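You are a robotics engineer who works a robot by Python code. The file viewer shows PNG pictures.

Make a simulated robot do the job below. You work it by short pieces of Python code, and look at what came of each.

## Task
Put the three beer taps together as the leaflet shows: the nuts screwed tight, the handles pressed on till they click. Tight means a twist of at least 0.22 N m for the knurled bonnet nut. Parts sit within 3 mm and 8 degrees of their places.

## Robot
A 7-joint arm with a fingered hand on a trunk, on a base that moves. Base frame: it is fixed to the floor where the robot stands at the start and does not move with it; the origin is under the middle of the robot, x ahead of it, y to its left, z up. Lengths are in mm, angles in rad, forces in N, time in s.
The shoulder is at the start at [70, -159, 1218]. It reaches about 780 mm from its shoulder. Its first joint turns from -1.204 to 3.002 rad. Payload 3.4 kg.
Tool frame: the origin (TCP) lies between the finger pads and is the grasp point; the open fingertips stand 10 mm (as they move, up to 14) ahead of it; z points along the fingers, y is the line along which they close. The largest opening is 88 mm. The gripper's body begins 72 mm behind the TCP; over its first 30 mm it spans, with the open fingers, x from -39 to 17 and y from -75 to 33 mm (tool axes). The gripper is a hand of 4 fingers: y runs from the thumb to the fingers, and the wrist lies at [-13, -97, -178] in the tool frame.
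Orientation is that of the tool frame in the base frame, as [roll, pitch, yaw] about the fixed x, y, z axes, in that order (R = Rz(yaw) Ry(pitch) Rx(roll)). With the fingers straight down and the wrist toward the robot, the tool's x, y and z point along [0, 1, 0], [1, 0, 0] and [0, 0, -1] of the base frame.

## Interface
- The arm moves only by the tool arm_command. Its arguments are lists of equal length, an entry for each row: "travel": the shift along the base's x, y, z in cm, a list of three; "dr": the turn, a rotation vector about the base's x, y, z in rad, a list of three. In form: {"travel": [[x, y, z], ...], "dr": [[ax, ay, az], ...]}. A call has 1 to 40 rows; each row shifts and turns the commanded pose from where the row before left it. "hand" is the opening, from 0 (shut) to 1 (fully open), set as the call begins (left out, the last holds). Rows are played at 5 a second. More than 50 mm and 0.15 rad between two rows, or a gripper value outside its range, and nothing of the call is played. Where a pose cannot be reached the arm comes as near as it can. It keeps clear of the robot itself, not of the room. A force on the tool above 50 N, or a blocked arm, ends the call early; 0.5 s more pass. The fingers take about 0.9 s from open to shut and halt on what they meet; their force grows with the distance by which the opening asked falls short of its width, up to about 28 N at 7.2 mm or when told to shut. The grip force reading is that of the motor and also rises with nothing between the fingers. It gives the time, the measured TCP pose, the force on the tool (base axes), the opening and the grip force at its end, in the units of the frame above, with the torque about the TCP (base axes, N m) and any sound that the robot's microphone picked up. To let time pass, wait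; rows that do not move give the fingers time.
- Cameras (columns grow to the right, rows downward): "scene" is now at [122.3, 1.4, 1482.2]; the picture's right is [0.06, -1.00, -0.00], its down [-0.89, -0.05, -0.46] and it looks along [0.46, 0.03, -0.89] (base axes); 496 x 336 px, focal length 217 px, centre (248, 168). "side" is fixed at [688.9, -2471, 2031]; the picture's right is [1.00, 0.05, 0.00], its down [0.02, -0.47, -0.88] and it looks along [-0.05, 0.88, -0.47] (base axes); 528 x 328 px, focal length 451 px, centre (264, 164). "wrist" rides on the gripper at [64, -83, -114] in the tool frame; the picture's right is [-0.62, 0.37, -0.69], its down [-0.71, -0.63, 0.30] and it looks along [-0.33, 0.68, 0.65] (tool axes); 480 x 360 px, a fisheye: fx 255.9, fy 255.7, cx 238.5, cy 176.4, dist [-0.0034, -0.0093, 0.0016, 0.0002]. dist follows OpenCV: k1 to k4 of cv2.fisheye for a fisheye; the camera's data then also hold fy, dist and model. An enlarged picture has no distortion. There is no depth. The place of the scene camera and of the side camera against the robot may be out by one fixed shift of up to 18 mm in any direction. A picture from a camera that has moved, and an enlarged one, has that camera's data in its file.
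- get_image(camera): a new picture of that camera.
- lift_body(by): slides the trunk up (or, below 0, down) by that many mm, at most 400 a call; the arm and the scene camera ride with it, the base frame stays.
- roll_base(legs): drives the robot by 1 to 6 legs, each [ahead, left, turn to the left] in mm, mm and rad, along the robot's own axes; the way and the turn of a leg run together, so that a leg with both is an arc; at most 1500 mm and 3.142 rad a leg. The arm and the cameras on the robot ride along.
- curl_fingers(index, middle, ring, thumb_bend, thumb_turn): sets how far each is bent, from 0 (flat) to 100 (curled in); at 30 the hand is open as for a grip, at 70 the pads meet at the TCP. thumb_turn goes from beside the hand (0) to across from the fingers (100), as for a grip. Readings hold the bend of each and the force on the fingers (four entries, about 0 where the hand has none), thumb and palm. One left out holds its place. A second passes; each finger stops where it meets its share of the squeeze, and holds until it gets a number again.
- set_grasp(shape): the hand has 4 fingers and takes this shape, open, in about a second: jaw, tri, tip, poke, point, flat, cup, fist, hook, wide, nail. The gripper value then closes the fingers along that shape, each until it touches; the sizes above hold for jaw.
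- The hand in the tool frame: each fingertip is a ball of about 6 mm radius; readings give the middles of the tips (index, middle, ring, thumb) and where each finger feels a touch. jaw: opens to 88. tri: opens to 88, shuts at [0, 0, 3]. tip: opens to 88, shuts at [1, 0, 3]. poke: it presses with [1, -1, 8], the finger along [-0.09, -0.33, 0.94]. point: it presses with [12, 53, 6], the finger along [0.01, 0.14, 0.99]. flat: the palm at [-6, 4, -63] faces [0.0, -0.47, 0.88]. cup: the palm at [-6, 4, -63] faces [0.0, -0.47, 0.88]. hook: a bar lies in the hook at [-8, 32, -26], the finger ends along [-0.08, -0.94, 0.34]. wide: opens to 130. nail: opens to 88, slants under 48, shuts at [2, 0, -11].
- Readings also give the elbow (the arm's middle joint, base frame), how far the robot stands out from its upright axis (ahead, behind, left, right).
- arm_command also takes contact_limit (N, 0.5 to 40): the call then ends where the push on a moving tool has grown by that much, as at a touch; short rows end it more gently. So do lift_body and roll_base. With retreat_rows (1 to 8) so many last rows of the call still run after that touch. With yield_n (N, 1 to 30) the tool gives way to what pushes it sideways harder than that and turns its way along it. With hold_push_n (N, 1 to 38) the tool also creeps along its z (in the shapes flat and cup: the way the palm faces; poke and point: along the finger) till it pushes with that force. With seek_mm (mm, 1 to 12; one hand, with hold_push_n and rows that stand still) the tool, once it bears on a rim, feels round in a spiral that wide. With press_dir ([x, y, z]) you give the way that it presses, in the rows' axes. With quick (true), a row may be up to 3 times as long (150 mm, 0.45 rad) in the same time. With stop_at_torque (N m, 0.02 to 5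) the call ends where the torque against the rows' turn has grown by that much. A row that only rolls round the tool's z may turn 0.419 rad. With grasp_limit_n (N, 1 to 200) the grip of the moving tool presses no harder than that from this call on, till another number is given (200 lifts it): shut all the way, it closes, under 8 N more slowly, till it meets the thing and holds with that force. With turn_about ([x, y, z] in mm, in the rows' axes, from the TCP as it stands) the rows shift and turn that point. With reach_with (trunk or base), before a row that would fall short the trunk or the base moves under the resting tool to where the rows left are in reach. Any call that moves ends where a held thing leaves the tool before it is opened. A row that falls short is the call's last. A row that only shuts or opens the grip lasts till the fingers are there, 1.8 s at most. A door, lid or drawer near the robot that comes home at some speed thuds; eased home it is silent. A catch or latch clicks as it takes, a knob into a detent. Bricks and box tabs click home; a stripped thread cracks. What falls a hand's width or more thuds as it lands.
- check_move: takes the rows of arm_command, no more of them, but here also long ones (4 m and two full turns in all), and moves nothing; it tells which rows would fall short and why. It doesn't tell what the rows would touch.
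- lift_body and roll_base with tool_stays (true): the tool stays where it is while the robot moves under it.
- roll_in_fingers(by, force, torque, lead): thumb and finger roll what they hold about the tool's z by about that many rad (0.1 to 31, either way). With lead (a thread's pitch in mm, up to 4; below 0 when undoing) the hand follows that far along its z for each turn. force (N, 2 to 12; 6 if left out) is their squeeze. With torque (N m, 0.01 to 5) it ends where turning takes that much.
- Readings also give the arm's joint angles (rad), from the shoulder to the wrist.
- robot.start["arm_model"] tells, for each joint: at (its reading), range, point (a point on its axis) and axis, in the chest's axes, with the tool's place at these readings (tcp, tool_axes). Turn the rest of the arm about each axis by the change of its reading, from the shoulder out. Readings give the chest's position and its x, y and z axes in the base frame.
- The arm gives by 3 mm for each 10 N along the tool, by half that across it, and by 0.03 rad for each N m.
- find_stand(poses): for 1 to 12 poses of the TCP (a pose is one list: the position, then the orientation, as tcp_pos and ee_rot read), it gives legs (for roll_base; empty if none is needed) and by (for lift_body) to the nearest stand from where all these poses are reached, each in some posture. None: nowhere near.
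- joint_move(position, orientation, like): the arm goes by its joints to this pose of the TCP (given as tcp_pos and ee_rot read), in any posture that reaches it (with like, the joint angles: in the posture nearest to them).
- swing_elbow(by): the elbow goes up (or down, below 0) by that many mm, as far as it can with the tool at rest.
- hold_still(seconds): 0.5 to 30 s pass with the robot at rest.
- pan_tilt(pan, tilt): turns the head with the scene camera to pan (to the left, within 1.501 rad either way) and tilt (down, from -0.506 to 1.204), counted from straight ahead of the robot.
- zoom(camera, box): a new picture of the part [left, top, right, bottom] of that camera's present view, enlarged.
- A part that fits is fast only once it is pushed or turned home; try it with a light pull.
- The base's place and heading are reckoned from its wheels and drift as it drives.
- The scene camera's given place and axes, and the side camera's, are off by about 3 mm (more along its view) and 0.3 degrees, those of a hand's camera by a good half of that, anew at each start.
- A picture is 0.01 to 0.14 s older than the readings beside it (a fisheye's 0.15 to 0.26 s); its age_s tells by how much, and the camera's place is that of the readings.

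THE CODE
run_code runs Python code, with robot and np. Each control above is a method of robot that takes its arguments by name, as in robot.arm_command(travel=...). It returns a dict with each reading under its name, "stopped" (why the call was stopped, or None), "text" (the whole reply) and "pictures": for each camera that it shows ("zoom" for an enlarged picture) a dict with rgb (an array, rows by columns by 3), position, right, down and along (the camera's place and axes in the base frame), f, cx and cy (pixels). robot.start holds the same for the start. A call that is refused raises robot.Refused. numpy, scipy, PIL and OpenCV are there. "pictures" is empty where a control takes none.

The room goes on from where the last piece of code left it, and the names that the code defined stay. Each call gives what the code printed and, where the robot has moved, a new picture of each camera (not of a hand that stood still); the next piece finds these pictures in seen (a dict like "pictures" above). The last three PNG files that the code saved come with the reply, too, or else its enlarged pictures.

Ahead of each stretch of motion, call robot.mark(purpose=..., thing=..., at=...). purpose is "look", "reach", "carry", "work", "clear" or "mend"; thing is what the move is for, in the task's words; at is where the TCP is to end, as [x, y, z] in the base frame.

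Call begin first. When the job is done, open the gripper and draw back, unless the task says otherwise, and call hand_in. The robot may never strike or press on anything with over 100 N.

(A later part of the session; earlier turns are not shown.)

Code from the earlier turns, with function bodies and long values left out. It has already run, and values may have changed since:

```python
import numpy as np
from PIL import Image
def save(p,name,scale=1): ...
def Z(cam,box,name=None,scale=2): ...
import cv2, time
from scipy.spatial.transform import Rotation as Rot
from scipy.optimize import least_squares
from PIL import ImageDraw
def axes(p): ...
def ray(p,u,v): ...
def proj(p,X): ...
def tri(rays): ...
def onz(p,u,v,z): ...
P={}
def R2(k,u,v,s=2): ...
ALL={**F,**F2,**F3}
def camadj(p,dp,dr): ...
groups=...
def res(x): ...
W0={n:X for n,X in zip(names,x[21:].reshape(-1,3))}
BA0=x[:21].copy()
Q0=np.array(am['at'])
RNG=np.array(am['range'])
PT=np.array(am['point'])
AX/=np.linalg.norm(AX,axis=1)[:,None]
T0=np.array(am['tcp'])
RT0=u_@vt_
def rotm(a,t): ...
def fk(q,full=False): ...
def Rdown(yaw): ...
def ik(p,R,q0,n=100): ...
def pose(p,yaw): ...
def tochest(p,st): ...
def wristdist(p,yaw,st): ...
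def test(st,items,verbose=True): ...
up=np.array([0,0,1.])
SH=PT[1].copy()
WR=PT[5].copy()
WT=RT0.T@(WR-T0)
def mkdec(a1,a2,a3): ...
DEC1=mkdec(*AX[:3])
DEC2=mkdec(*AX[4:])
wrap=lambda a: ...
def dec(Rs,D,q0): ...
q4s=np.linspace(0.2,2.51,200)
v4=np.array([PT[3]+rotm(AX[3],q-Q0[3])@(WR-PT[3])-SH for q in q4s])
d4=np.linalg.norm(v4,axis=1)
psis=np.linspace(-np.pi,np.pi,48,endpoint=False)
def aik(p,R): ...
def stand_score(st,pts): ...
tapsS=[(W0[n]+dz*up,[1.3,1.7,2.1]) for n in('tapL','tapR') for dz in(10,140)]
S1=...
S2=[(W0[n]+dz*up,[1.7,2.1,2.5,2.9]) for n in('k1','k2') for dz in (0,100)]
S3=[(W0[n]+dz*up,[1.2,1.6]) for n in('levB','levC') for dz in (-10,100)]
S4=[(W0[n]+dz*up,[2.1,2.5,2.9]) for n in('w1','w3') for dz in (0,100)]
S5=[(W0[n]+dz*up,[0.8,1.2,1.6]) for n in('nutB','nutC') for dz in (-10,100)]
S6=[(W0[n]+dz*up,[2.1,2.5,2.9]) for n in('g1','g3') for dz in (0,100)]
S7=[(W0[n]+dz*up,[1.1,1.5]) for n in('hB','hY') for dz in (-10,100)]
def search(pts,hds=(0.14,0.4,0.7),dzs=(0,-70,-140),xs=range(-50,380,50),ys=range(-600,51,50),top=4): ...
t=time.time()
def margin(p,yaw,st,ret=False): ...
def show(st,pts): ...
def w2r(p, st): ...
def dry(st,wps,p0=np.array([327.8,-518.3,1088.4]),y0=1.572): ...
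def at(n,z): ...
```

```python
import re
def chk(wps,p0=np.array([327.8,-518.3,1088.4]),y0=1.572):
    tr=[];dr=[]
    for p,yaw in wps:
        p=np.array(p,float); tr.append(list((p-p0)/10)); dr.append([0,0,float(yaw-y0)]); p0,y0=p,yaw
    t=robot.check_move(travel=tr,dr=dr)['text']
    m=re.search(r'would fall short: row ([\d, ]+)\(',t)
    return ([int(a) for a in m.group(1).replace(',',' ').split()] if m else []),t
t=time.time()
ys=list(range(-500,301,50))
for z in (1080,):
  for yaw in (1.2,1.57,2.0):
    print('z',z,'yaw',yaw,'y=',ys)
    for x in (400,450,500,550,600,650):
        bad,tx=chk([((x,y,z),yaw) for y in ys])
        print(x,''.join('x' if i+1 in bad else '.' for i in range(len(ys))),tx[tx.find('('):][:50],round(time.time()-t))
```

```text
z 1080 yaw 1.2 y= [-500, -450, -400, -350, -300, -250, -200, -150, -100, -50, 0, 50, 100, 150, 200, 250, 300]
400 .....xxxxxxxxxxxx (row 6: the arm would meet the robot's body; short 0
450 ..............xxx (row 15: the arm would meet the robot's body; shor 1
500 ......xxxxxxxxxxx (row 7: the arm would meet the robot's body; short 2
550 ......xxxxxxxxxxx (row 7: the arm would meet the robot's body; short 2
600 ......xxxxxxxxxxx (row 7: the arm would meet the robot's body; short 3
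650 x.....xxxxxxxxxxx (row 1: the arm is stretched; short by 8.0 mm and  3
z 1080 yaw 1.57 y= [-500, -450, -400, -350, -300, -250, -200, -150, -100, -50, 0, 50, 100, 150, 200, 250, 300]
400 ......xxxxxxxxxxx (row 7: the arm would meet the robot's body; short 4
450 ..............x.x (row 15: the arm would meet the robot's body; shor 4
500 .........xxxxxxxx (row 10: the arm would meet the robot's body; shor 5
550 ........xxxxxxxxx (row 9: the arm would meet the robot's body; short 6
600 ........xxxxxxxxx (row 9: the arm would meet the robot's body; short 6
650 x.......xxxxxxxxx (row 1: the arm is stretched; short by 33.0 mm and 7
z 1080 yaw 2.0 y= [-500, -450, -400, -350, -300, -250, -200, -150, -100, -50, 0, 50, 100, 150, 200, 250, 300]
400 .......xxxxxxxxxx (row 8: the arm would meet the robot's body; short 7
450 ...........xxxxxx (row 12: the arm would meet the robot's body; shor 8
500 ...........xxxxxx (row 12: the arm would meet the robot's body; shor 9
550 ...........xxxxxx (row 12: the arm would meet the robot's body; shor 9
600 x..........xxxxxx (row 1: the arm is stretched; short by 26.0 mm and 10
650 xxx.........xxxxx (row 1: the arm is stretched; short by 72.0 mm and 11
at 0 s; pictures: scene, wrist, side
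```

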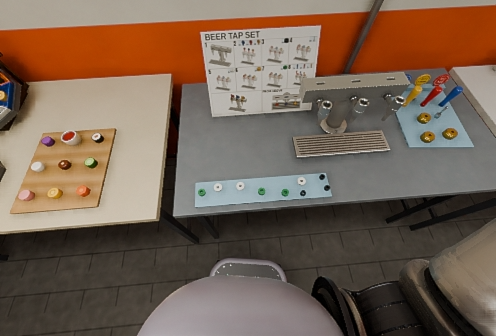

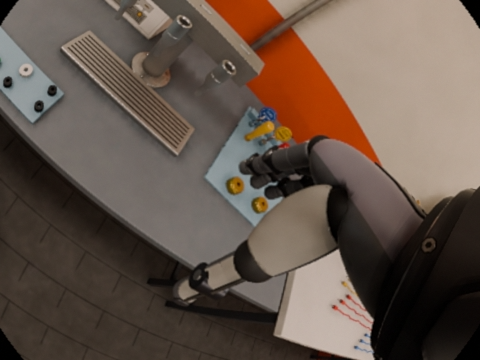

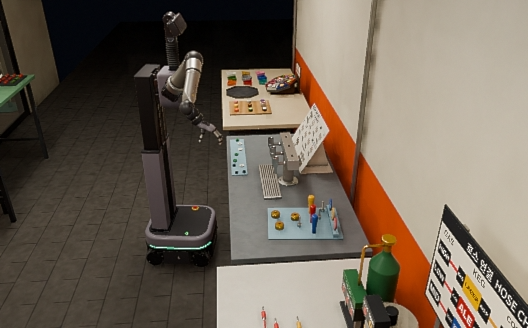

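```python
def margin(p,yaw,st,ret=False):
    S=aik(tochest(p,st),Rdown(yaw-st[2]))
    if S is None: return (-1,None) if ret else -1
    q=S[:,:7]; m=np.minimum(q-RNG[:,0],RNG[:,1]-q); m[:,3]=np.minimum((q[:,3]-0.45),2.6-q[:,3]); m[:,1]=q[:,1]+0.1; m[:,5]=np.minimum(m[:,5],q[:,5]+0.2); m=m.min(1)
    m[(S[:,9]+1215+st[3]<1020)|(q[:,2]<0)|(q[:,0]<0.5)|(np.abs(q[:,4])>2)]=-0.9
    i=m.argmax(); return (m[i],S[i]) if ret else m[i]
tapsS=[(W0[n]+dz*up,[1.7,2.1]) for n in('tapL','tapR') for dz in(10,110)]
H=(0.14,0.4,0.6,0.8,1.0,1.2)
for n,pts in dict(S123=S1+S2+S3+tapsS,S456=S4+S5+S6+tapsS,S4567=S7+S6+S4+S5+tapsS,S57=S5+S7+tapsS,S46=S4+S6+tapsS).items():
    o=search(pts,hds=H,dzs=(0,-70),xs=range(-60,330,30),ys=range(-690,0,30),top=400)
    print(n); 
    for h_ in H: print('   ',[ (float(a[0]),)+a[1:] for a in o if a[3]==h_][:3])
```

```text
S123
    [(-0.0, 270, -420, 0.14, 0), (-0.0, 270, -480, 0.14, 0), (-0.0, 240, -510, 0.14, 0)]
    [(0.05, 210, -450, 0.4, -70), (0.03, 240, -510, 0.4, -70), (0.02, 240, -510, 0.4, 0)]
    [(0.13, 210, -570, 0.6, 0), (0.12, 210, -570, 0.6, -70), (0.1, 240, -540, 0.6, 0)]
    [(0.26, 180, -630, 0.8, -70), (0.22, 210, -600, 0.8, 0), (0.2, 210, -600, 0.8, -70)]
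    [(0.31, 180, -660, 1.0, -70), (0.28, 210, -660, 1.0, 0), (0.28, 210, -690, 1.0, -70)]
    [(0.22, 180, -690, 1.2, -70), (0.2, 210, -690, 1.2, 0), (0.19, 240, -690, 1.2, 0)]
S456
    [(-0.0, 300, -60, 0.14, -70), (-0.0, 270, -120, 0.14, -70), (-0.0, 270, -150, 0.14, 0)]
    [(-0.0, 180, -270, 0.4, -70), (-0.01, 300, -150, 0.4, -70), (-0.01, 90, -240, 0.4, -70)]
    [(0.08, 60, -270, 0.6, -70), (0.05, 120, -270, 0.6, 0), (0.04, 60, -300, 0.6, -70)]
    [(0.19, 60, -330, 0.8, -70), (0.18, 90, -300, 0.8, 0), (0.11, 120, -300, 0.8, 0)]
    [(0.27, 30, -390, 1.0, -70), (0.22, 60, -390, 1.0, -70), (0.21, 90, -360, 1.0, 0)]
    [(0.3, 30, -420, 1.2, -70), (0.21, 60, -420, 1.2, -70), (0.2, 90, -390, 1.2, 0)]
S4567
    [(-0.01, 300, -210, 0.14, -70), (-0.01, 210, -300, 0.14, 0), (-0.02, 240, -270, 0.14, 0)]
    [(-0.01, 300, -240, 0.4, 0), (-0.02, 270, -210, 0.4, -70), (-0.02, 90, -450, 0.4, -70)]
    [(-0.01, 210, -270, 0.6, -70), (-0.01, 60, -600, 0.6, 0), (-0.02, 240, -240, 0.6, -70)]
    [(-0.0, 150, -360, 0.8, -70), (-0.02, 300, -270, 0.8, 0), (-0.02, 270, -300, 0.8, -70)]
    [(0.05, 120, -420, 1.0, -70), (0.02, 150, -420, 1.0, -70), (0.01, 180, -390, 1.0, 0)]
    [(0.12, 180, -420, 1.2, 0), (0.12, 120, -450, 1.2, -70), (0.09, 150, -450, 1.2, -70)]
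S57
    [(0.35, 180, -390, 0.14, -70), (0.35, 180, -420, 0.14, 0), (0.35, 180, -420, 0.14, -70)]
    [(0.48, 120, -480, 0.4, -70), (0.41, 120, -450, 0.4, -70), (0.4, 150, -480, 0.4, 0)]
    [(0.51, 90, -540, 0.6, -70), (0.48, 120, -540, 0.6, 0), (0.47, 120, -540, 0.6, -70)]
    [(0.59, 90, -600, 0.8, -70), (0.55, 120, -630, 0.8, 0), (0.55, 90, -630, 0.8, 0)]
    [(0.62, 90, -690, 1.0, 0), (0.59, 90, -660, 1.0, 0), (0.55, 60, -660, 1.0, -70)]
    [(0.6, 90, -690, 1.2, 0), (0.54, 90, -660, 1.2, 0), (0.51, 60, -660, 1.2, -70)]
S46
    [(0.3, 60, -30, 0.14, 0), (0.29, 60, -60, 0.14, 0), (0.28, 30, -60, 0.14, 0)]
    [(0.36, -30, -120, 0.4, 0), (0.32, -30, -150, 0.4, -70), (0.3, 0, -90, 0.4, 0)]
    [(0.36, -30, -180, 0.6, 0), (0.33, 0, -180, 0.6, 0), (0.33, -30, -120, 0.6, 0)]
    [(0.36, -30, -60, 0.8, 0), (0.36, -30, -120, 0.8, 0), (0.36, -30, -150, 0.8, 0)]
    [(0.39, -30, -90, 1.0, 0), (0.37, 0, -330, 1.0, 0), (0.37, -30, -330, 1.0, 0)]
    [(0.39, -60, -180, 1.2, 0), (0.38, -60, -300, 1.2, 0), (0.37, -30, -120, 1.2, 0)]
at 0 s; pictures: none, as the robot has not moved
```

```python
LOG=[]
def st_(r):
    global cur
    cur=r; LOG.append({k:v for k,v in r.items() if k not in('pictures',)})
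    return r
def brief(r,extra=''):
    print(extra,'t=%.1f'%r['time_s'],'tcp',np.array(r['tcp_pos']),'rot',np.round(r['ee_rot'],3).tolist(),'F',np.array(r['contact_force']),'T',np.array(r['wrist_torque']),'open',r['opening'],'ff',r['finger_force'],'stopped:',r['stopped'])
stA=(200,-610,0.85,0)
pp=w2r(at('bR',960),stA); yw=1.627-0.85
m,S=margin(at('bR',960),1.627,stA,True); print(pp,m,S)
robot.mark(purpose='reach',thing='red badge',at=[927,-785,830])
r=st_(robot.set_grasp(shape='tri')); print(r['text'])
r=st_(robot.joint_move(position=[float(v) for v in pp],orientation=[np.pi,0,yw],like=[float(v) for v in S[:7]])); print(r['text'])
```

```text
[ 345.64 -661.    960.  ] 0.29508248059777387 [   0.71    1.79    1.92    1.27    1.62    0.54   -2.71   55.47 -435.68   32.87]
time_s: 0.9
tcp_pos: [328.0, -518.4, 1088.5]
ee_rot: [3.141, 0.001, 1.572]
contact_force: [0.6, 0.7, 0.6]
wrist_torque: [-0.01, 0.02, 0.02]
opening: 86.5
finger_force: 0.1
shape: tri
bend: [31.0, 30.0, 92.0, 30.0, 97.0]
finger forces: [0.0, 0.0, 0.1, 0.0, 0.1, 0.0]
fingertips: [[7.5, 48.5, 1.6], [-7.5, 50.1, 2.4], [-21.3, -6.0, -41.7], [-0.4, -50.8, 1.9]]
joint angles: [2.522, 0.346, -1.248, 1.765, -1.798, 1.108, 1.133]
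elbow: [225.3, -277.5, 1418.8]
trunk travel left (down, up): [-840.0, 0.0]
robot x, y, heading: [-2.7, 0.6, 0.002]
stands out: [392.0, 225.0, 222.0, 581.0]
chest position: [-0.0, -1.9, 1217.4]
chest axes: [[1.0, 0.0, -0.0002], [0.0, 1.0, 0.0017], [0.0002, -0.0017, 1.0]]
head pan, tilt: [0.056, 1.091]
time_s: 6.7
tcp_pos: [344.8, -661.1, 960.2]
ee_rot: [-3.14, 0.001, 0.776]
contact_force: [0.0, 0.2, -0.3]
wrist_torque: [0.02, -0.02, -0.04]
opening: 86.5
finger_force: 0.0
shape: tri
bend: [31.0, 30.0, 95.0, 30.0, 97.0]
finger forces: [0.0, 0.0, 0.0, 0.1, 0.0, 0.0]
fingertips: [[7.5, 48.5, 1.6], [-7.5, 50.1, 2.4], [-21.2, -5.9, -47.2], [-0.4, -50.8, 1.9]]
joint angles: [0.843, 1.796, 1.813, 1.307, 1.548, 0.557, -2.662]
elbow: [44.2, -437.1, 1248.3]
trunk travel left (down, up): [-840.0, 0.0]
robot x, y, heading: [-2.7, 0.6, 0.002]
stands out: [394.0, 225.0, 222.0, 717.0]
chest position: [0.3, -3.3, 1219.0]
chest axes: [[1.0, 0.0, 0.0002], [0.0, 1.0, 0.0021], [-0.0002, -0.0021, 1.0]]
head pan, tilt: [0.056, 1.091]
at 7 s; pictures: scene, wrist, side
```

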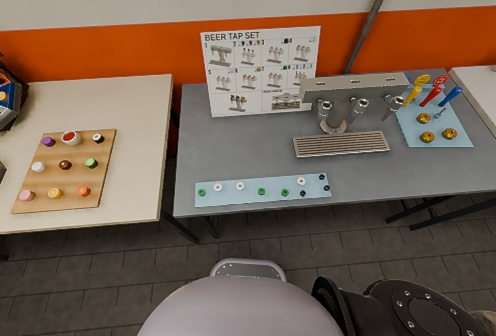

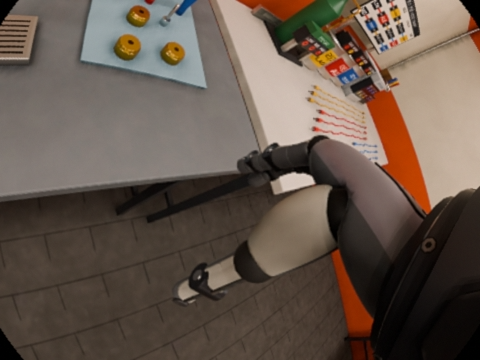

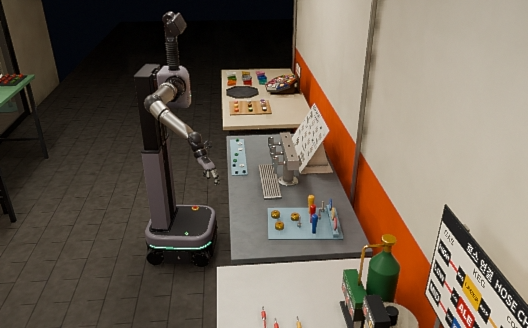

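```python
P['wr2']=Z('wrist',[70,0,215,100],'a.png')
POSE={}
POSE['wr2']=(np.array(cur['tcp_pos']),np.array(cur['ee_rot']))
def dry(st,wps):
    p0=np.array(cur['tcp_pos']); y0=cur['ee_rot'][2]
    tr=[];dr=[]
    for p,yaw in wps:
        p=w2r(p,st); yaw=yaw-st[2]
        tr.append(list((p-p0)/10)); dr.append([0,0,float(yaw-y0)]); p0,y0=p,yaw
    return robot.check_move(travel=tr,dr=dr)['text'].split('\n')[0]
for st in [(200,-610,0.85,0),(220,-590,0.85,0),(200,-640,0.95,0),(210,-570,0.65,0)]:
    print(st)
    print(' B',dry(st,[(at('bR',900),1.627),(at('bR',828),1.627),(at('bR',900),1.627),((850,-600,1080),1.65),(at('slotL',1080),1.712),(at('slotL',1020),1.712),(at('slotL',1080),1.712),((850,-600,1080),1.65),(at('bB',828),1.627),((850,-600,1080),1.65),(at('slotR',1080),1.712),(at('slotR',1020),1.712)]))
    print(' K',dry(st,[((850,-600,1080),1.65),(at('slotR',1080),1.712),((500,-300,1050),2.2),(at('k1',820),2.6),(at('k1',775),2.6),((480,-200,1020),2.4),(at('tapL',1020),2.1),(at('tapL',975),2.1),((480,-200,1020),2.4),(at('k2',775),2.4),((500,-350,1020),2.0),(at('tapR',1020),1.7),(at('tapR',975),1.7)]))
    print(' L',dry(st,[(at('tapR',1030),1.7),(at('levC',950),1.5),(at('levC',815),1.5),(at('levC',950),1.5),((620,-500,1080),1.7),(at('tapL',1080),2.1),(at('tapL',1000),2.1),(at('tapR',1100),1.7),(at('tapR',1000),1.7)]))
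```

```text
(200, -610, 0.85, 0)
 B every row is in reach
 K every row is in reach
 L would fall short: row 5 (row 5: joint 4 at its end (1 is at the shoulder); short by 43.0 mm and 0.035 rad; another posture of the arm reaches the last pose; with reach_with the robot looks for a place from which the rows are in reach)
(220, -590, 0.85, 0)
 B every row is in reach
 K would fall short: row 12 (row 12: joint 4 at its end (1 is at the shoulder); short by 108.0 mm and 0.192 rad; another posture of the arm reaches the last pose; with reach_with the robot looks for a place from which the rows are in reach)
 L would fall short: row 5, 6 (row 5: joint 4 at its end (1 is at the shoulder); short by 91.0 mm and 0.07 rad; another posture of the arm reaches the last pose; with reach_with the robot looks for a place from which the rows are in reach)
(200, -640, 0.95, 0)
 B every row is in reach
 K every row is in reach
 L would fall short: row 5 (row 5: joint 4 at its end (1 is at the shoulder); short by 34.0 mm and 0.017 rad; another posture of the arm reaches the last pose; with reach_with the robot looks for a place from which the rows are in reach)
(210, -570, 0.65, 0)
 B every row is in reach
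 K every row is in reach
 L would fall short: row 5 (row 5: joint 4 at its end (1 is at the shoulder); short by 46.0 mm and 0.035 rad; another posture of the arm reaches the last pose; with reach_with the robot looks for a place from which the rows are in reach)
at 7 s; pictures: scene, wrist, side, a.png
```

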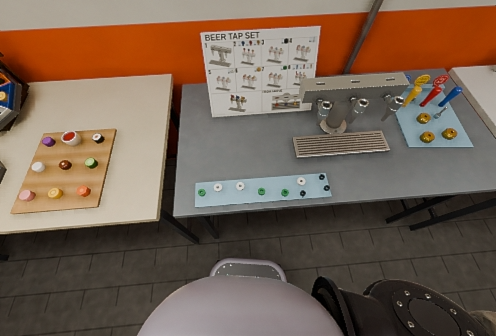

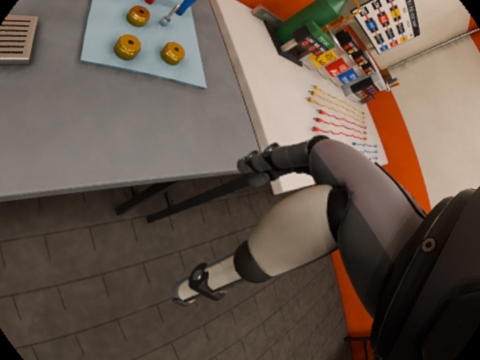

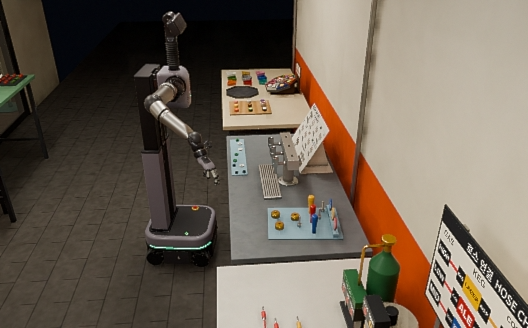

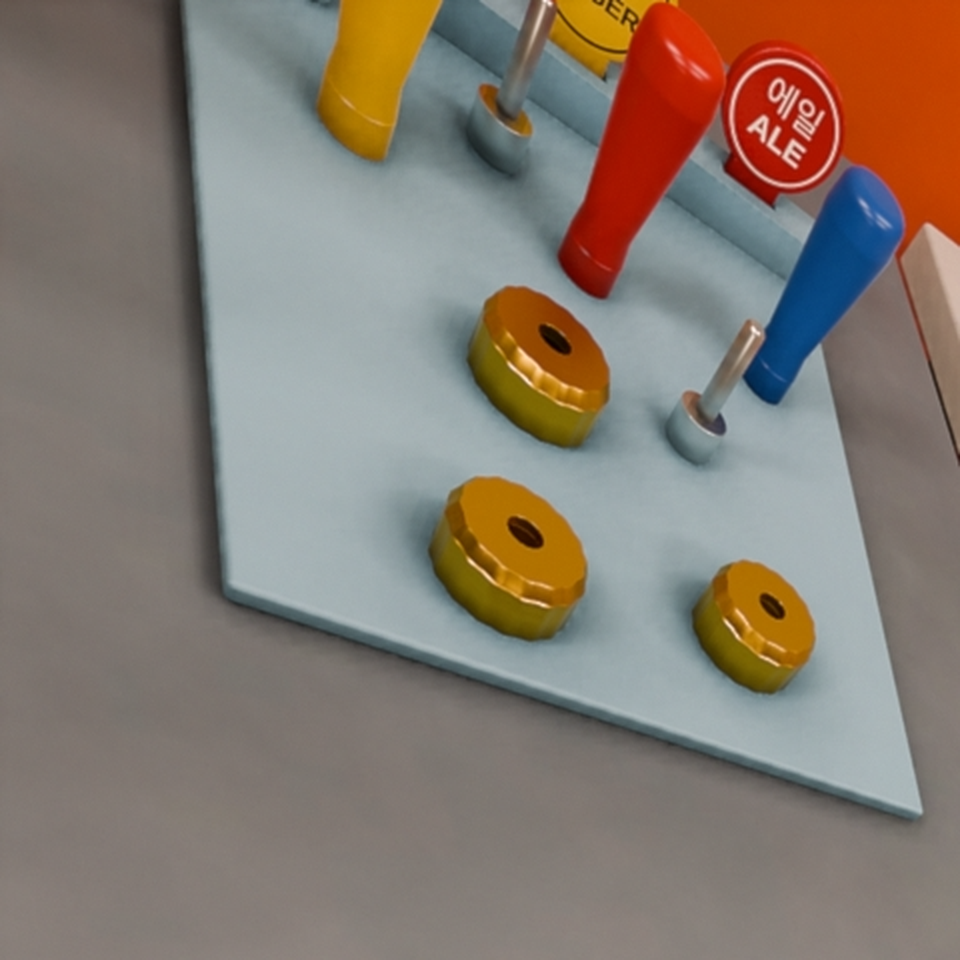

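```python
def leg_to(x,y,hd):
    x0,y0,h0=cur['robot x, y, heading']; th=hd-h0
    d=rotm([0,0,1],-h0-th/2)@np.array([x-x0,y-y0,0.])
    k=1 if abs(th)<1e-6 else (th/2)/np.sin(th/2)
    return [float(d[0]*k),float(d[1]*k),float(th)]
lg=leg_to(190,-620,0.85); print(lg)
robot.mark(purpose='reach',thing='red badge',at=[927,-785,830])
r=st_(robot.roll_base(legs=[lg])); print(r['text'])
```

```text
[-83.45198177844831, -664.4960715484314, 0.848]
time_s: 10.5
tcp_pos: [921.2, -773.5, 961.3]
ee_rot: [-3.14, 0.003, 1.642]
contact_force: [-0.1, 0.6, -0.1]
wrist_torque: [0.01, 0.01, -0.03]
opening: 86.5
finger_force: 0.0
shape: tri
bend: [31.0, 30.0, 95.0, 30.0, 97.0]
finger forces: [0.0, 0.0, 0.0, 0.1, 0.1, 0.1]
fingertips: [[7.5, 48.5, 1.6], [-7.5, 50.1, 2.4], [-21.2, -5.9, -47.2], [-0.4, -50.8, 1.9]]
joint angles: [0.843, 1.796, 1.815, 1.309, 1.546, 0.559, -2.658]
elbow: [559.9, -858.2, 1247.4]
trunk travel left (down, up): [-842.0, -2.0]
robot x, y, heading: [193.6, -614.8, 0.87]
stands out: [395.0, 229.0, 255.0, 716.0]
chest position: [195.2, -612.8, 1220.0]
chest axes: [[0.6462, 0.7632, 0.0001], [-0.7632, 0.6462, 0.0014], [0.001, -0.001, 1.0]]
head pan, tilt: [0.056, 1.091]
cut short: leg 1
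at 10 s; pictures: scene, wrist, side
```

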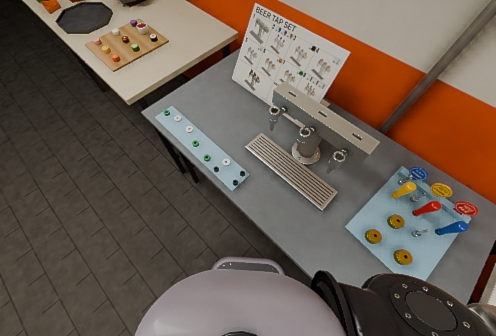

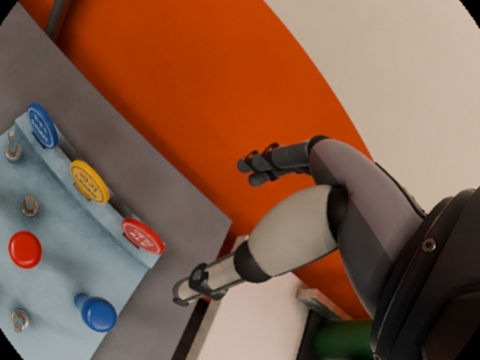

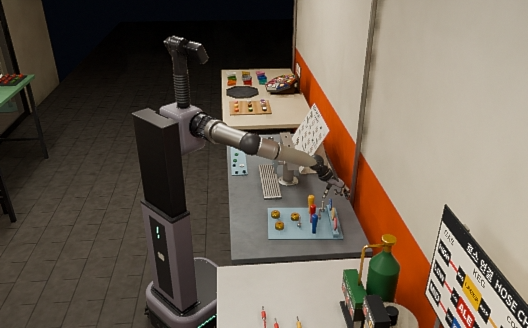

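```python
print(r['stopped'])
def scam(p):  # scene camera corrected by the first fit (mount error rides with the head)
    R=axes(p).T@axes(robot.start['pictures']['scene'])
    return camadj(p,R@BA0[3:6]+R@BA0[:3],R@BA0[6:9])
def overlay(p,pts,name,scale=2,lines=(),col=(255,0,255)):
    im=Image.fromarray(p['rgb']); im=im.resize((im.width*scale,im.height*scale),Image.BICUBIC); d=ImageDraw.Draw(im)
    for n,X in pts.items():
        if (np.array(X)-p['position'])@p['along']<10: continue
        u,v=proj(p,X)*scale; d.line([u-5,v,u+5,v],fill=col); d.line([u,v-5,u,v+5],fill=col); d.text((u+6,v+4),n,fill=(0,255,255))
    for L in lines:
        for u,v in np.atleast_2d(proj(p,L))*scale: d.ellipse([u-1,v-1,u+0,v+0],fill=(0,255,0))
    im.save(name)
P['sc2_tow']=Z('scene',[262,80,385,175]); P['sc2_mat']=Z('scene',[340,160,485,285]); P['sc2_l']=Z('scene',[150,100,265,195])
overlay(scam(P['sc2_tow']),W0,'a.png');overlay(scam(P['sc2_mat']),W0,'b.png');overlay(scam(P['sc2_l']),W0,'c.png')
```

```text
None
at 10 s; pictures: a.png, b.png, c.png
```

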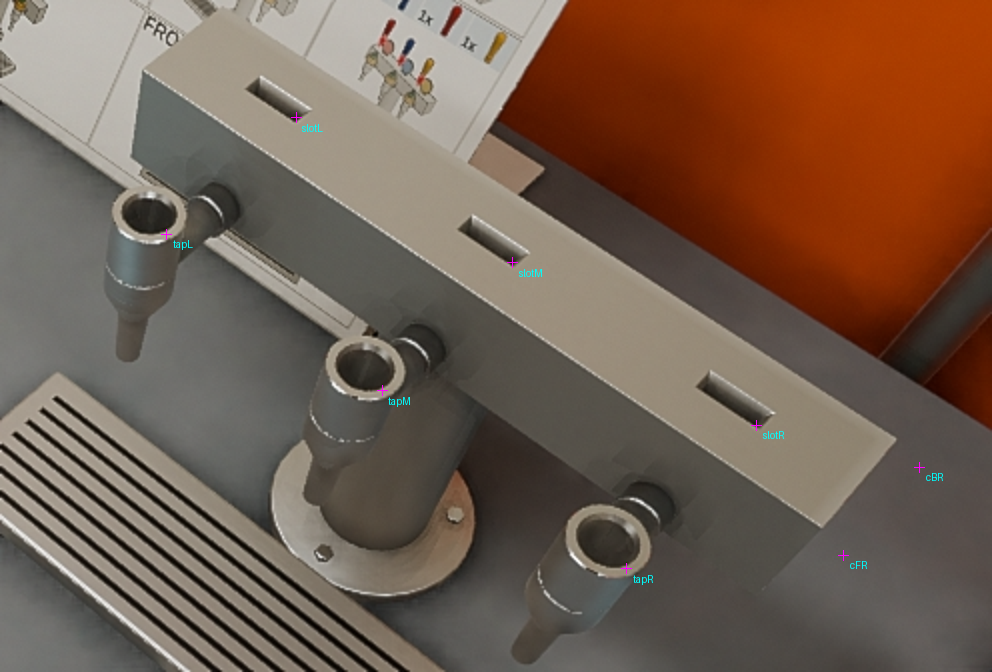

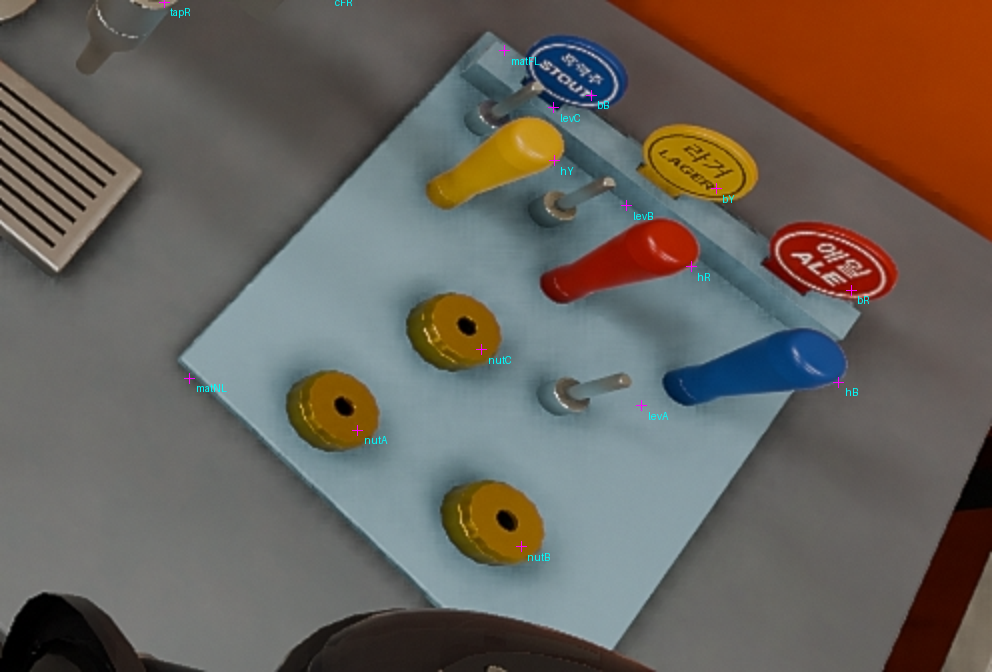

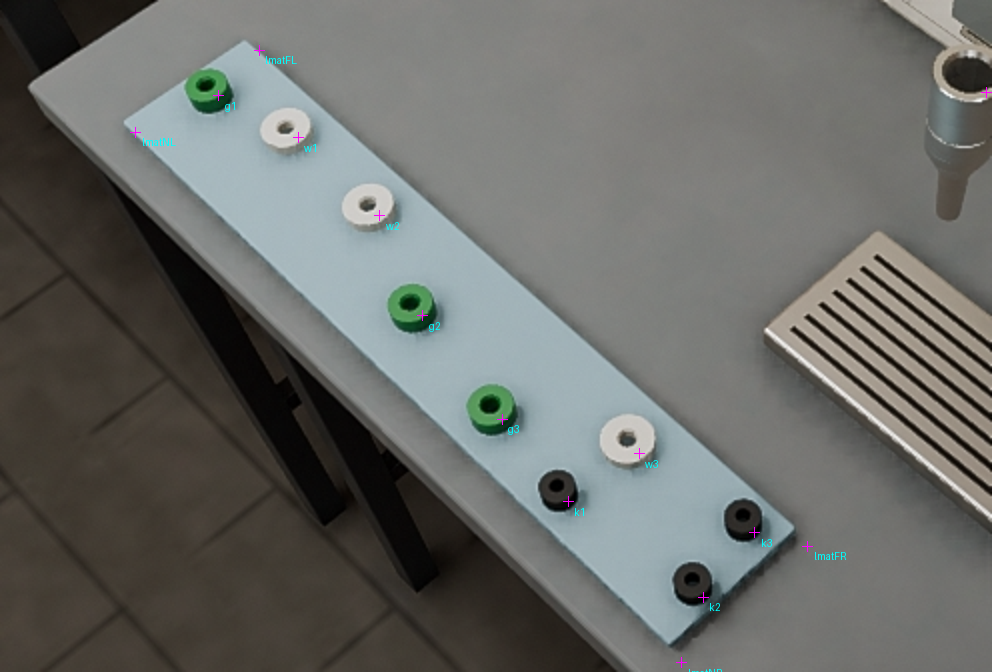

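```python
P['wr3a']=Z('wrist',[105,200,185,280],'a.png'); P['wr3b']=Z('wrist',[0,95,125,220],'b.png'); P['wr3c']=Z('wrist',[0,220,130,350],'c.png')
for k in('wr3a','wr3b','wr3c'): POSE[k]=(np.array(cur['tcp_pos']),np.array(cur['ee_rot'])); print({a:b for a,b in P[k].items() if a!='rgb'})
```

```text
{'position': array([ 833.4, -715.3, 1075.4]), 'right': array([ 0.41, -0.59,  0.69]), 'down': array([-0.58, -0.76, -0.3 ]), 'along': array([ 0.71, -0.28, -0.65]), 'f': 1189.9, 'cx': 733.2, 'cy': -100.8, 'age_s': 0.24}
{'position': array([ 833.4, -715.3, 1075.4]), 'right': array([ 0.41, -0.59,  0.69]), 'down': array([-0.58, -0.76, -0.3 ]), 'along': array([ 0.71, -0.28, -0.65]), 'f': 488.3, 'cx': 712.4, 'cy': 299.2, 'age_s': 0.24}
{'position': array([ 833.4, -715.3, 1075.4]), 'right': array([ 0.41, -0.59,  0.69]), 'down': array([-0.58, -0.76, -0.3 ]), 'along': array([ 0.71, -0.28, -0.65]), 'f': 244.8, 'cx': 524.8, 'cy': -45.2, 'age_s': 0.24}
at 10 s; pictures: a.png, b.png, c.png
```

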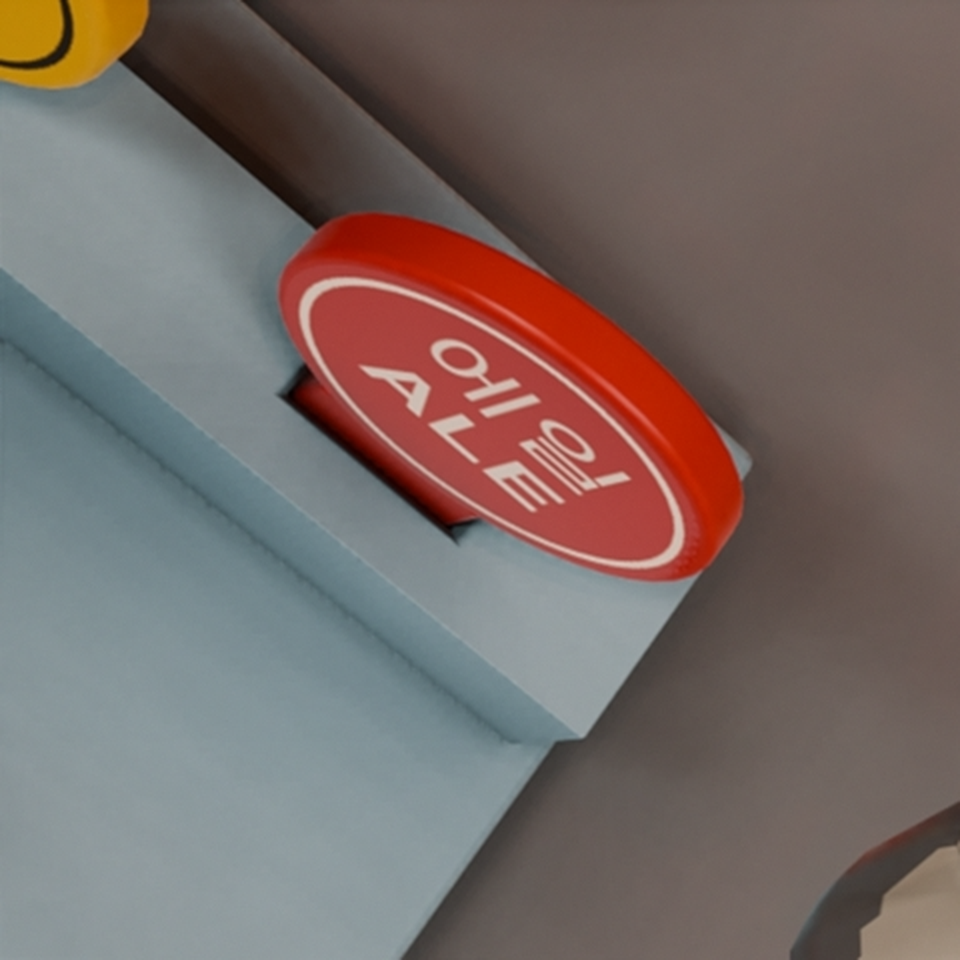

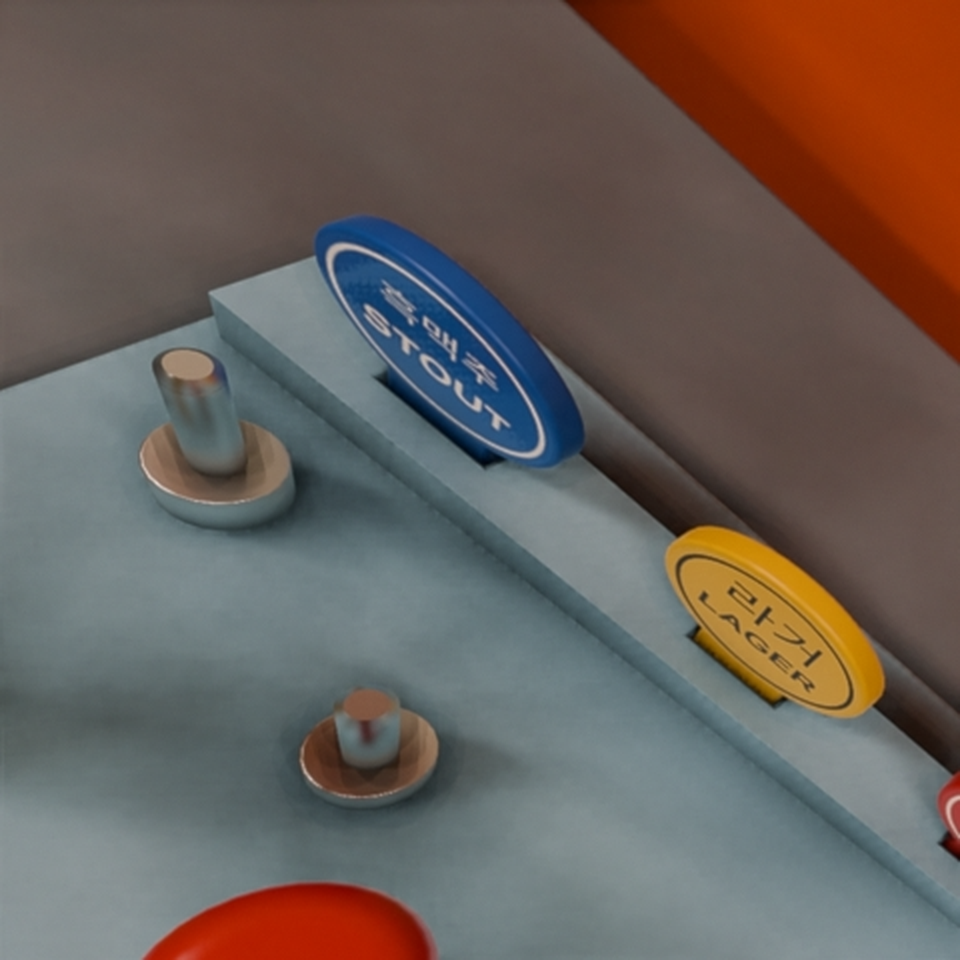

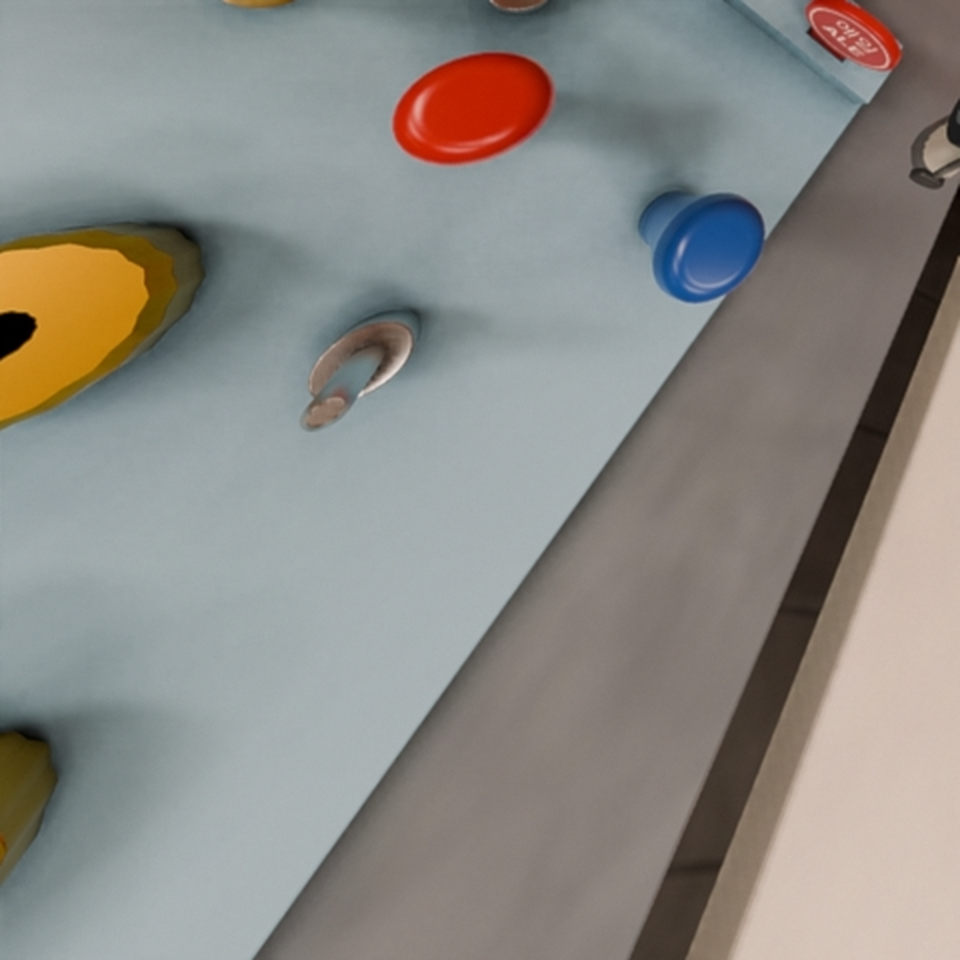

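```python
OBS=[]  # (point, picture, uv at 2x, sigma)
for n in ALL:
    for k,uv in ALL[n].items(): OBS.append((n,k,uv,3.0 if n[0] in 'hb' else 1.5))
def addobs(k,d,s=1.5):
    for n,uv in d.items(): OBS.append((n,k,uv,s))
addobs('sc2_tow',dict(tapL=(149,210),tapM=(365,367),tapR=(608,541),slotL=(279,100),slotM=(494,243),slotR=(736,399),cFR=(822,526),cBR=(896,439)))
addobs('sc2_mat',dict(nutA=(343,406),nutB=(507,520),nutC=(466,326),levA=(625,380),levB=(609,183),levC=(537,88),bB=(575,76),bY=(699,166),bR=(832,264),matNL=(178,359),matFL=(488,30)))
addobs('sc2_l',dict(g1=(206,85),w1=(286,127),w2=(368,203),g2=(410,302),g3=(490,404),w3=(627,437),k1=(556,486),k2=(692,579),k3=(743,516),lmatNL=(123,123),lmatFL=(245,40),lmatNR=(673,644),lmatFR=(796,526)))
addobs('wr2',dict(nutA=(525,531),nutB=(772,605),nutC=(555,339),levA=(755,326),bR=(783,124),matNL=(224,586),matNR=(922,813)),2)
addobs('wr3b',dict(levC=(187,365),levB=(368,705)),2); addobs('wr3c',dict(levA=(327,410)),2)
addobs('wr3c',dict(hR=(472,108),hB=(712,250)),5)
from scipy import ndimage as ndi
def samp(img,uv):  # uv continuous, pixel edges at integers
    return np.stack([ndi.map_coordinates(img[...,c],[uv[...,1]-.5,uv[...,0]-.5],order=1,mode='nearest') for c in range(3)],-1)
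def circ(c,r,n=(0,0,1),a=None,N=72):
    n=np.array(n,float); n/=np.linalg.norm(n); e1=np.array([1.,0,0]) if abs(n[2])>0.7 else np.cross([0,0,1],n)
    e1=e1-n*(e1@n); e1/=np.linalg.norm(e1); e2=np.cross(n,e1)
    a=np.linspace(0,2*np.pi,N,endpoint=False) if a is None else np.asarray(a)
    return np.array(c)+r*(np.outer(np.cos(a),e1)+np.outer(np.sin(a),e2))
def ringpts(p,seed,sign,w=4):
    # refine an ellipse through seed points onto a thin bright (sign +1) or dark line
    img=ndi.gaussian_filter(p['rgb'].astype(float),(0.7,0.7,0)); pts=np.array(seed,float)/2
    for it in range(3):
        (cx,cy),(A,B),th=cv2.fitEllipse(pts.astype(np.float32)); th=np.radians(th); a=np.linspace(0,2*np.pi,90,endpoint=False)
        Rm=np.array([[np.cos(th),-np.sin(th)],[np.sin(th),np.cos(th)]])
        q=np.c_[A/2*np.cos(a),B/2*np.sin(a)]@Rm.T+[cx,cy]; nn=np.c_[B*np.cos(a),A*np.sin(a)]@Rm.T; nn/=np.linalg.norm(nn,axis=1)[:,None]
        s=np.linspace(-w,w,41); v=samp(img,q[:,None]+nn[:,None]*s[None,:,None])[...,1]*sign
        v=np.maximum(v-(v.max(1)*0.5+np.median(v,1)*0.5)[:,None],0); pts=q+nn*((v*s).sum(1)/(v.sum(1)+1e-9))[:,None]; w=max(2.5,w*0.7)
    return pts
def circle_from(p,pts,n0,rad=1.0):
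    # pose of a circle of radius rad from its image points
    D=np.array([ray(p,*q)[1] for q in pts]); o=np.array(p['position'],float)
    def f(x):
        n=Rot.from_rotvec([0,0,x[3]]).apply(Rot.from_rotvec(np.cross([0,0,1],n0)*x[4]).apply(n0)); X=o+D*(((x[:3]-o)@n)/(D@n))[:,None]
        return np.linalg.norm(X-x[:3],axis=1)-rad
    d=D.mean(0); x0=np.r_[o+d*rad/np.max(np.linalg.norm(D-d,axis=1)),0,0]
    s=least_squares(f,x0,loss='soft_l1',f_scale=rad*0.01); return s.x,np.std(s.fun)
nb=np.array([np.cos(0.056),np.sin(0.056),0])
RP={'bR':('wr3a',ringpts(P['wr3a'],[(303,305),(350,281),(480,322),(600,413),(679,530),(650,565),(520,534),(400,452),(330,375)],1)),
'bB':('wr3b',ringpts(P['wr3b'],[(327,255),(345,244),(430,286),(510,366),(543,435),(530,456),(450,420),(370,340)],1)),
'bY':('wr3b',ringpts(P['wr3b'],[(678,570),(700,556),(780,595),(840,662),(851,695),(830,707),(760,672),(700,616)],-1))}
for n,(k,pts) in RP.items():
    x,e=circle_from(P[k],pts,nb,22); print(n,x[:3],x[3:].round(3).tolist(),e,proj(P[k],x[:3])*2); OBS.append((n,k,tuple(proj(P[k],x[:3])*2),1.5))
STAND={k:(1 if k.startswith(('sc2','wr3')) else 0) for k in P}
for k in P:
    if k.startswith('wr') and k not in POSE: POSE[k]=(np.array(robot.start['tcp_pos']),np.array(robot.start['ee_rot']))
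SC0=axes(robot.start['pictures']['scene'])
CAL=dict(sh=BA0[:3].copy(),scp=BA0[3:6].copy(),scr=BA0[6:9].copy(),sdp=BA0[9:12].copy(),sdr=BA0[12:15].copy(),wp=np.zeros(3),wr=np.zeros(3))
WC0=Rot.from_euler('xyz',robot.start['ee_rot']).as_matrix().T@axes(robot.start['pictures']['wrist']).T
def fixcam(p,kind,C=None):
    C=C or CAL
    if kind=='sc':
        R=axes(p).T@SC0; return camadj(p,R@C['scp']+C['sh'],R@C['scr'])
    if kind=='sd': return camadj(p,C['sdp']+C['sh'],C['sdr'])
    R=axes(p).T@WC0.T; return camadj(p,R@C['wp'],R@C['wr'])
ST={0:np.zeros(3),1:np.zeros(3)}; PIV=np.array([650,-400,0.])
def w2o(X,s): return (np.array(X)-PIV)@rotm([0,0,1],s[2]).T+PIV+[s[0],s[1],0]
def o2w(X,s): return (np.array(X)-PIV-[s[0],s[1],0])@rotm([0,0,1],s[2])+PIV
WW={n:X.copy() for n,X in W0.items()}
def bundle(show=True):
    global CAL
    nm=sorted({o[0] for o in OBS}); ks=sorted({o[1] for o in OBS}); ck=list(CAL); ns=len(ST)-1
    byk={k:([nm.index(o[0]) for o in OBS if o[1]==k],np.array([o[2] for o in OBS if o[1]==k]),np.array([o[3] for o in OBS if o[1]==k])) for k in ks}
    pri=dict(sh=8,scp=2.5,scr=0.005,sdp=2.5,sdr=0.005,wp=1.5,wr=0.003)
    def un(x): return {k:x[3*i:3*i+3] for i,k in enumerate(ck)},[np.zeros(3)]+list(x[21:21+3*ns].reshape(-1,3)),x[21+3*ns:].reshape(-1,3)
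    def f(x,det=False):
        C,S,X=un(x); r=[];dd={}
        for k,(ix,uv,sg) in byk.items():
            e=np.atleast_2d(proj(fixcam(P[k],k[:2],C),w2o(X[ix],S[STAND[k]] if k[:2]!='sd' else S[0])))*2-uv; dd[k]=e; r.append((e/sg[:,None]).ravel())
        if det: return dd
        r+=[C[k]/pri[k] for k in ck]
        for g in groups:
            z=np.array([X[nm.index(n),2] for n in g if n in nm]); r.append((z-z.mean())/0.15)
        return np.concatenate(r)
    x0=np.r_[np.concatenate([CAL[k] for k in ck]),np.concatenate([ST[i+1] for i in range(ns)]),np.concatenate([WW[n] for n in nm])]
    s=least_squares(f,x0,x_scale='jac',loss='soft_l1',f_scale=2); C,S,X=un(s.x); CAL=C
    for i in range(ns): ST[i+1]=S[i+1]
    for n,Xi in zip(nm,X): WW[n]=Xi
    cov=np.linalg.inv(s.jac.T@s.jac); sd=np.sqrt(np.diag(cov))
    if show:
        print('rms',np.sqrt(np.mean(s.fun**2)))
        for i,k in enumerate(ck): m=1e3 if k[-1]=='r' else 1; print(k,C[k]*m,'+-',sd[3*i:3*i+3]*m)
        for i in range(ns): print('stand',i+1,ST[i+1]*[1,1,1e3])
        print({k:round(float(np.sqrt((e**2).mean())),1) for k,e in f(s.x,True).items()})
bundle()
SI=1
def Wo(n): return w2o(WW[n],ST[SI])
for n in WW: print(n,Wo(n),end='; ')
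```

```text
bR [ 925.45 -771.66  831.01] [0.008, -0.007] 0.0145305116703572 [490.96 429.  ]
bB [ 915.67 -618.65  831.35] [0.008, -0.008] 0.031871412776578636 [439.49 358.13]
bY [ 920.91 -695.13  827.45] [0.001, 0.056] 1.082289589953909 [762.55 639.81]
rms 0.4897092149928965
sh [ 3.39 -5.33 -5.24] +- [0.62 0.88 2.61]
scp [ 0.63  2.01 -0.82] +- [1.35 1.13 2.06]
scr [-0.11  7.08  0.69] +- [0.63 1.08 1.38]
sdp [-0.6   0.29  0.33] +- [2.26 2.34 2.09]
sdr [ 0.58 -0.9   0.83] +- [0.8  1.27 1.25]
wp [ 1.1  -0.55 -0.18] +- [0.93 0.64 1.48]
wr [ 4.26 -2.73 -0.89] +- [1.26 1.09 1.6 ]
stand 1 [-1.23  8.03  7.69]
{'sc2_l': 0.8, 'sc2_mat': 0.9, 'sc2_tow': 1.1, 'sc_l1': 0.3, 'sc_l2': 0.7, 'sc_mat': 1.1, 'sc_tow': 0.7, 'sd_l': 0.6, 'sd_mat': 1.2, 'sd_tow': 0.6, 'wr2': 0.9, 'wr3a': 0.3, 'wr3b': 0.8, 'wr3c': 1.1, 'wr_l': 0.7, 'wr_mat': 1.1, 'wr_tow': 0.7}
tapL [ 609.61 -207.04  974.72]; tapM [ 626.58 -320.84  974.71]; tapR [ 643.63 -434.7   974.68]; slotL [ 693.63 -194.7   980.38]; slotM [ 710.66 -308.42  980.39]; slotR [ 728.   -422.05  980.4 ]; cFR [ 708.36 -479.81  980.42]; cBR [ 762.77 -472.09  980.4 ]; nutA [ 655.2  -660.88  792.1 ]; nutB [ 676.97 -752.52  792.09]; nutC [ 749.64 -675.32  792.09]; levA [ 769.91 -737.32  826.43]; levB [ 865.46 -666.57  826.39]; levC [ 886.05 -603.84  826.43]; hY [ 824.87 -618.77  861.21]; hR [ 830.21 -699.38  861.22]; hB [ 835.24 -778.64  861.22]; bY [ 922.11 -694.11  819.78]; bR [ 928.19 -773.91  819.51]; bB [ 917.63 -613.99  819.88]; matNL [ 612.75 -588.12  766.94]; matNR [ 630.04 -837.15  767.03]; matFL [ 951.61 -566.89  767.02]; g1 [375.11 178.14 780.23]; w1 [397.89 125.26 776.69]; w2 [408.1   48.27 776.69]; g2 [392.55 -26.65 780.25]; g3 [ 393.24 -107.06  780.23]; w3 [ 439.83 -165.12  776.7 ]; k1 [ 394.63 -168.2   780.08]; k2 [ 419.48 -252.07  780.08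]; k3 [ 460.34 -238.88  780.08]; lmatNR [ 393.61 -269.13  766.96]; lmatFR [ 480.99 -255.88  767.02]; lmatNL [324.69 195.25 767.01]; lmatFL [412.95 208.31 767.03];
at 10 s; pictures: none, as the robot has not moved
```

```python
def wcam(p): return fixcam(p,'wr')
def Rcur(): return Rot.from_euler('xyz',cur['ee_rot'])
def Pcur(): return np.array(cur['tcp_pos'],float)
def plan(wps,v=42,w=0.13,rad=60,ramp=2.5,p0=None,R0=None,vend=None):
    # wps: list of (pos, yaw or Rotation or None); smooth rows through rounded corners
    pts=[Pcur() if p0 is None else np.array(p0,float)]+[np.array(p,float) for p,_ in wps]; R0=Rcur() if R0 is None else R0
    rv=[np.zeros(3)]
    for _,y in wps:
        if y is None: rv.append(None)
        else: rv.append(((y if isinstance(y,Rot) else Rot.from_matrix(Rdown(y)))*R0.inv()).as_rotvec())
    L=np.r_[0,np.cumsum([np.linalg.norm(b-a)+1e-6 for a,b in zip(pts,pts[1:])])]
    kn=[i for i,a in enumerate(rv) if a is not None]
    rv=np.array([np.interp(L,L[kn],[rv[i][c] for i in kn]) for c in range(3)]).T
    V=np.c_[np.array(pts),rv]; D=[V[0]]
    for i in range(1,len(V)-1):
        la,lb=L[i]-L[i-1],L[i+1]-L[i]; ra=min(rad,la*(0.5 if i>1 else 0.6)); rb=min(rad,lb*(0.5 if i<len(V)-2 else 0.6))
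        A=V[i]+(V[i-1]-V[i])*ra/la; B=V[i]+(V[i+1]-V[i])*rb/lb
        D+=[(1-t)**2*A+2*t*(1-t)*V[i]+t*t*B for t in np.linspace(0,1,15)]
    D.append(V[-1]); D=np.array(D); dd=np.diff(D,axis=0)
    c=np.r_[0,np.cumsum(np.maximum(np.linalg.norm(dd[:,:3],axis=1)/v,np.linalg.norm(dd[:,3:],axis=1)/w)+1e-9)]
    n=1
    while True:
        k=np.arange(n); prof=np.minimum(1,np.minimum((k+1)/(ramp+0.5),(n-k)/(ramp+1)))
        if prof.sum()>=c[-1]: break
        n+=1
    s=np.r_[0,np.cumsum(prof)]*c[-1]/prof.sum()
    Qd=np.array([np.interp(s,c,D[:,j]) for j in range(6)]).T
    Rs=Rot.from_rotvec(Qd[:,3:])
    return (np.diff(Qd[:,:3],axis=0)/10).tolist(),(Rs[1:]*Rs[:-1].inv()).as_rotvec().tolist()
def go(wps,hand=None,pre=0,post=0,check=True,v=42,w=0.13,rad=60,ramp=2.5,**kw):
    tr,dr=plan(wps,v,w,rad,ramp)
    tr=[[0,0,0]]*pre+tr+[[0,0,0]]*post; dr=[[0,0,0]]*pre+dr+[[0,0,0]]*post
    if check:
        t=robot.check_move(travel=tr,dr=dr)['text'].split('\n')[0]
        if 'every row' not in t: raise RuntimeError(t)
    if hand is not None: kw['hand']=float(hand)
    r=st_(robot.arm_command(travel=tr,dr=dr,**kw)); brief(r,'rows %d'%len(tr)); extra(r); return r
KNOWN=('time_s','tcp_pos','ee_rot','contact_force','wrist_torque','opening','finger_force','shape','bend','finger forces','fingertips','joint angles','elbow','trunk travel','robot x, y','stands out','chest position','chest axes','head pan')
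def extra(r):
    for l in r['text'].split('\n'):
        if not l.startswith(KNOWN): print('   >>',l)
def still(n=1,**kw):
    r=st_(robot.arm_command(travel=[[0,0,0]]*n,dr=[[0,0,0]]*n,**kw)); brief(r); extra(r); return r
nb=np.array([np.cos(0.0637),np.sin(0.0637),0]); tb=np.cross(up,nb)
c=Wo('bR'); pc=wcam(P['wr3a'])
overlay(pc,{'c':c},'a.png',lines=[circ(c,23,nb),circ(c,26,nb),circ(c+7*nb,26,nb)])
for uv in [(278,395),(457,543),(584,738),(753,462)]: X=onz(pc,uv[0]/2,uv[1]/2,785); print(X,(X-c)@nb,(X-c)@tb)
print(onz(pc,503/2,741/2,767))
```

```text
[ 927.37 -761.21  785.  ] -0.00803004557753325 12.723155950554371
[ 929.14 -788.21  785.  ] 0.030451178020368046 -14.339777243147719
[ 923.23 -815.54  785.  ] -7.602579394060452 -41.22876286576436
[ 960.86 -810.26  785.  ] 30.290928576895862 -38.35543642608496
[ 922.29 -813.79  767.  ]
at 10 s; pictures: a.png
```

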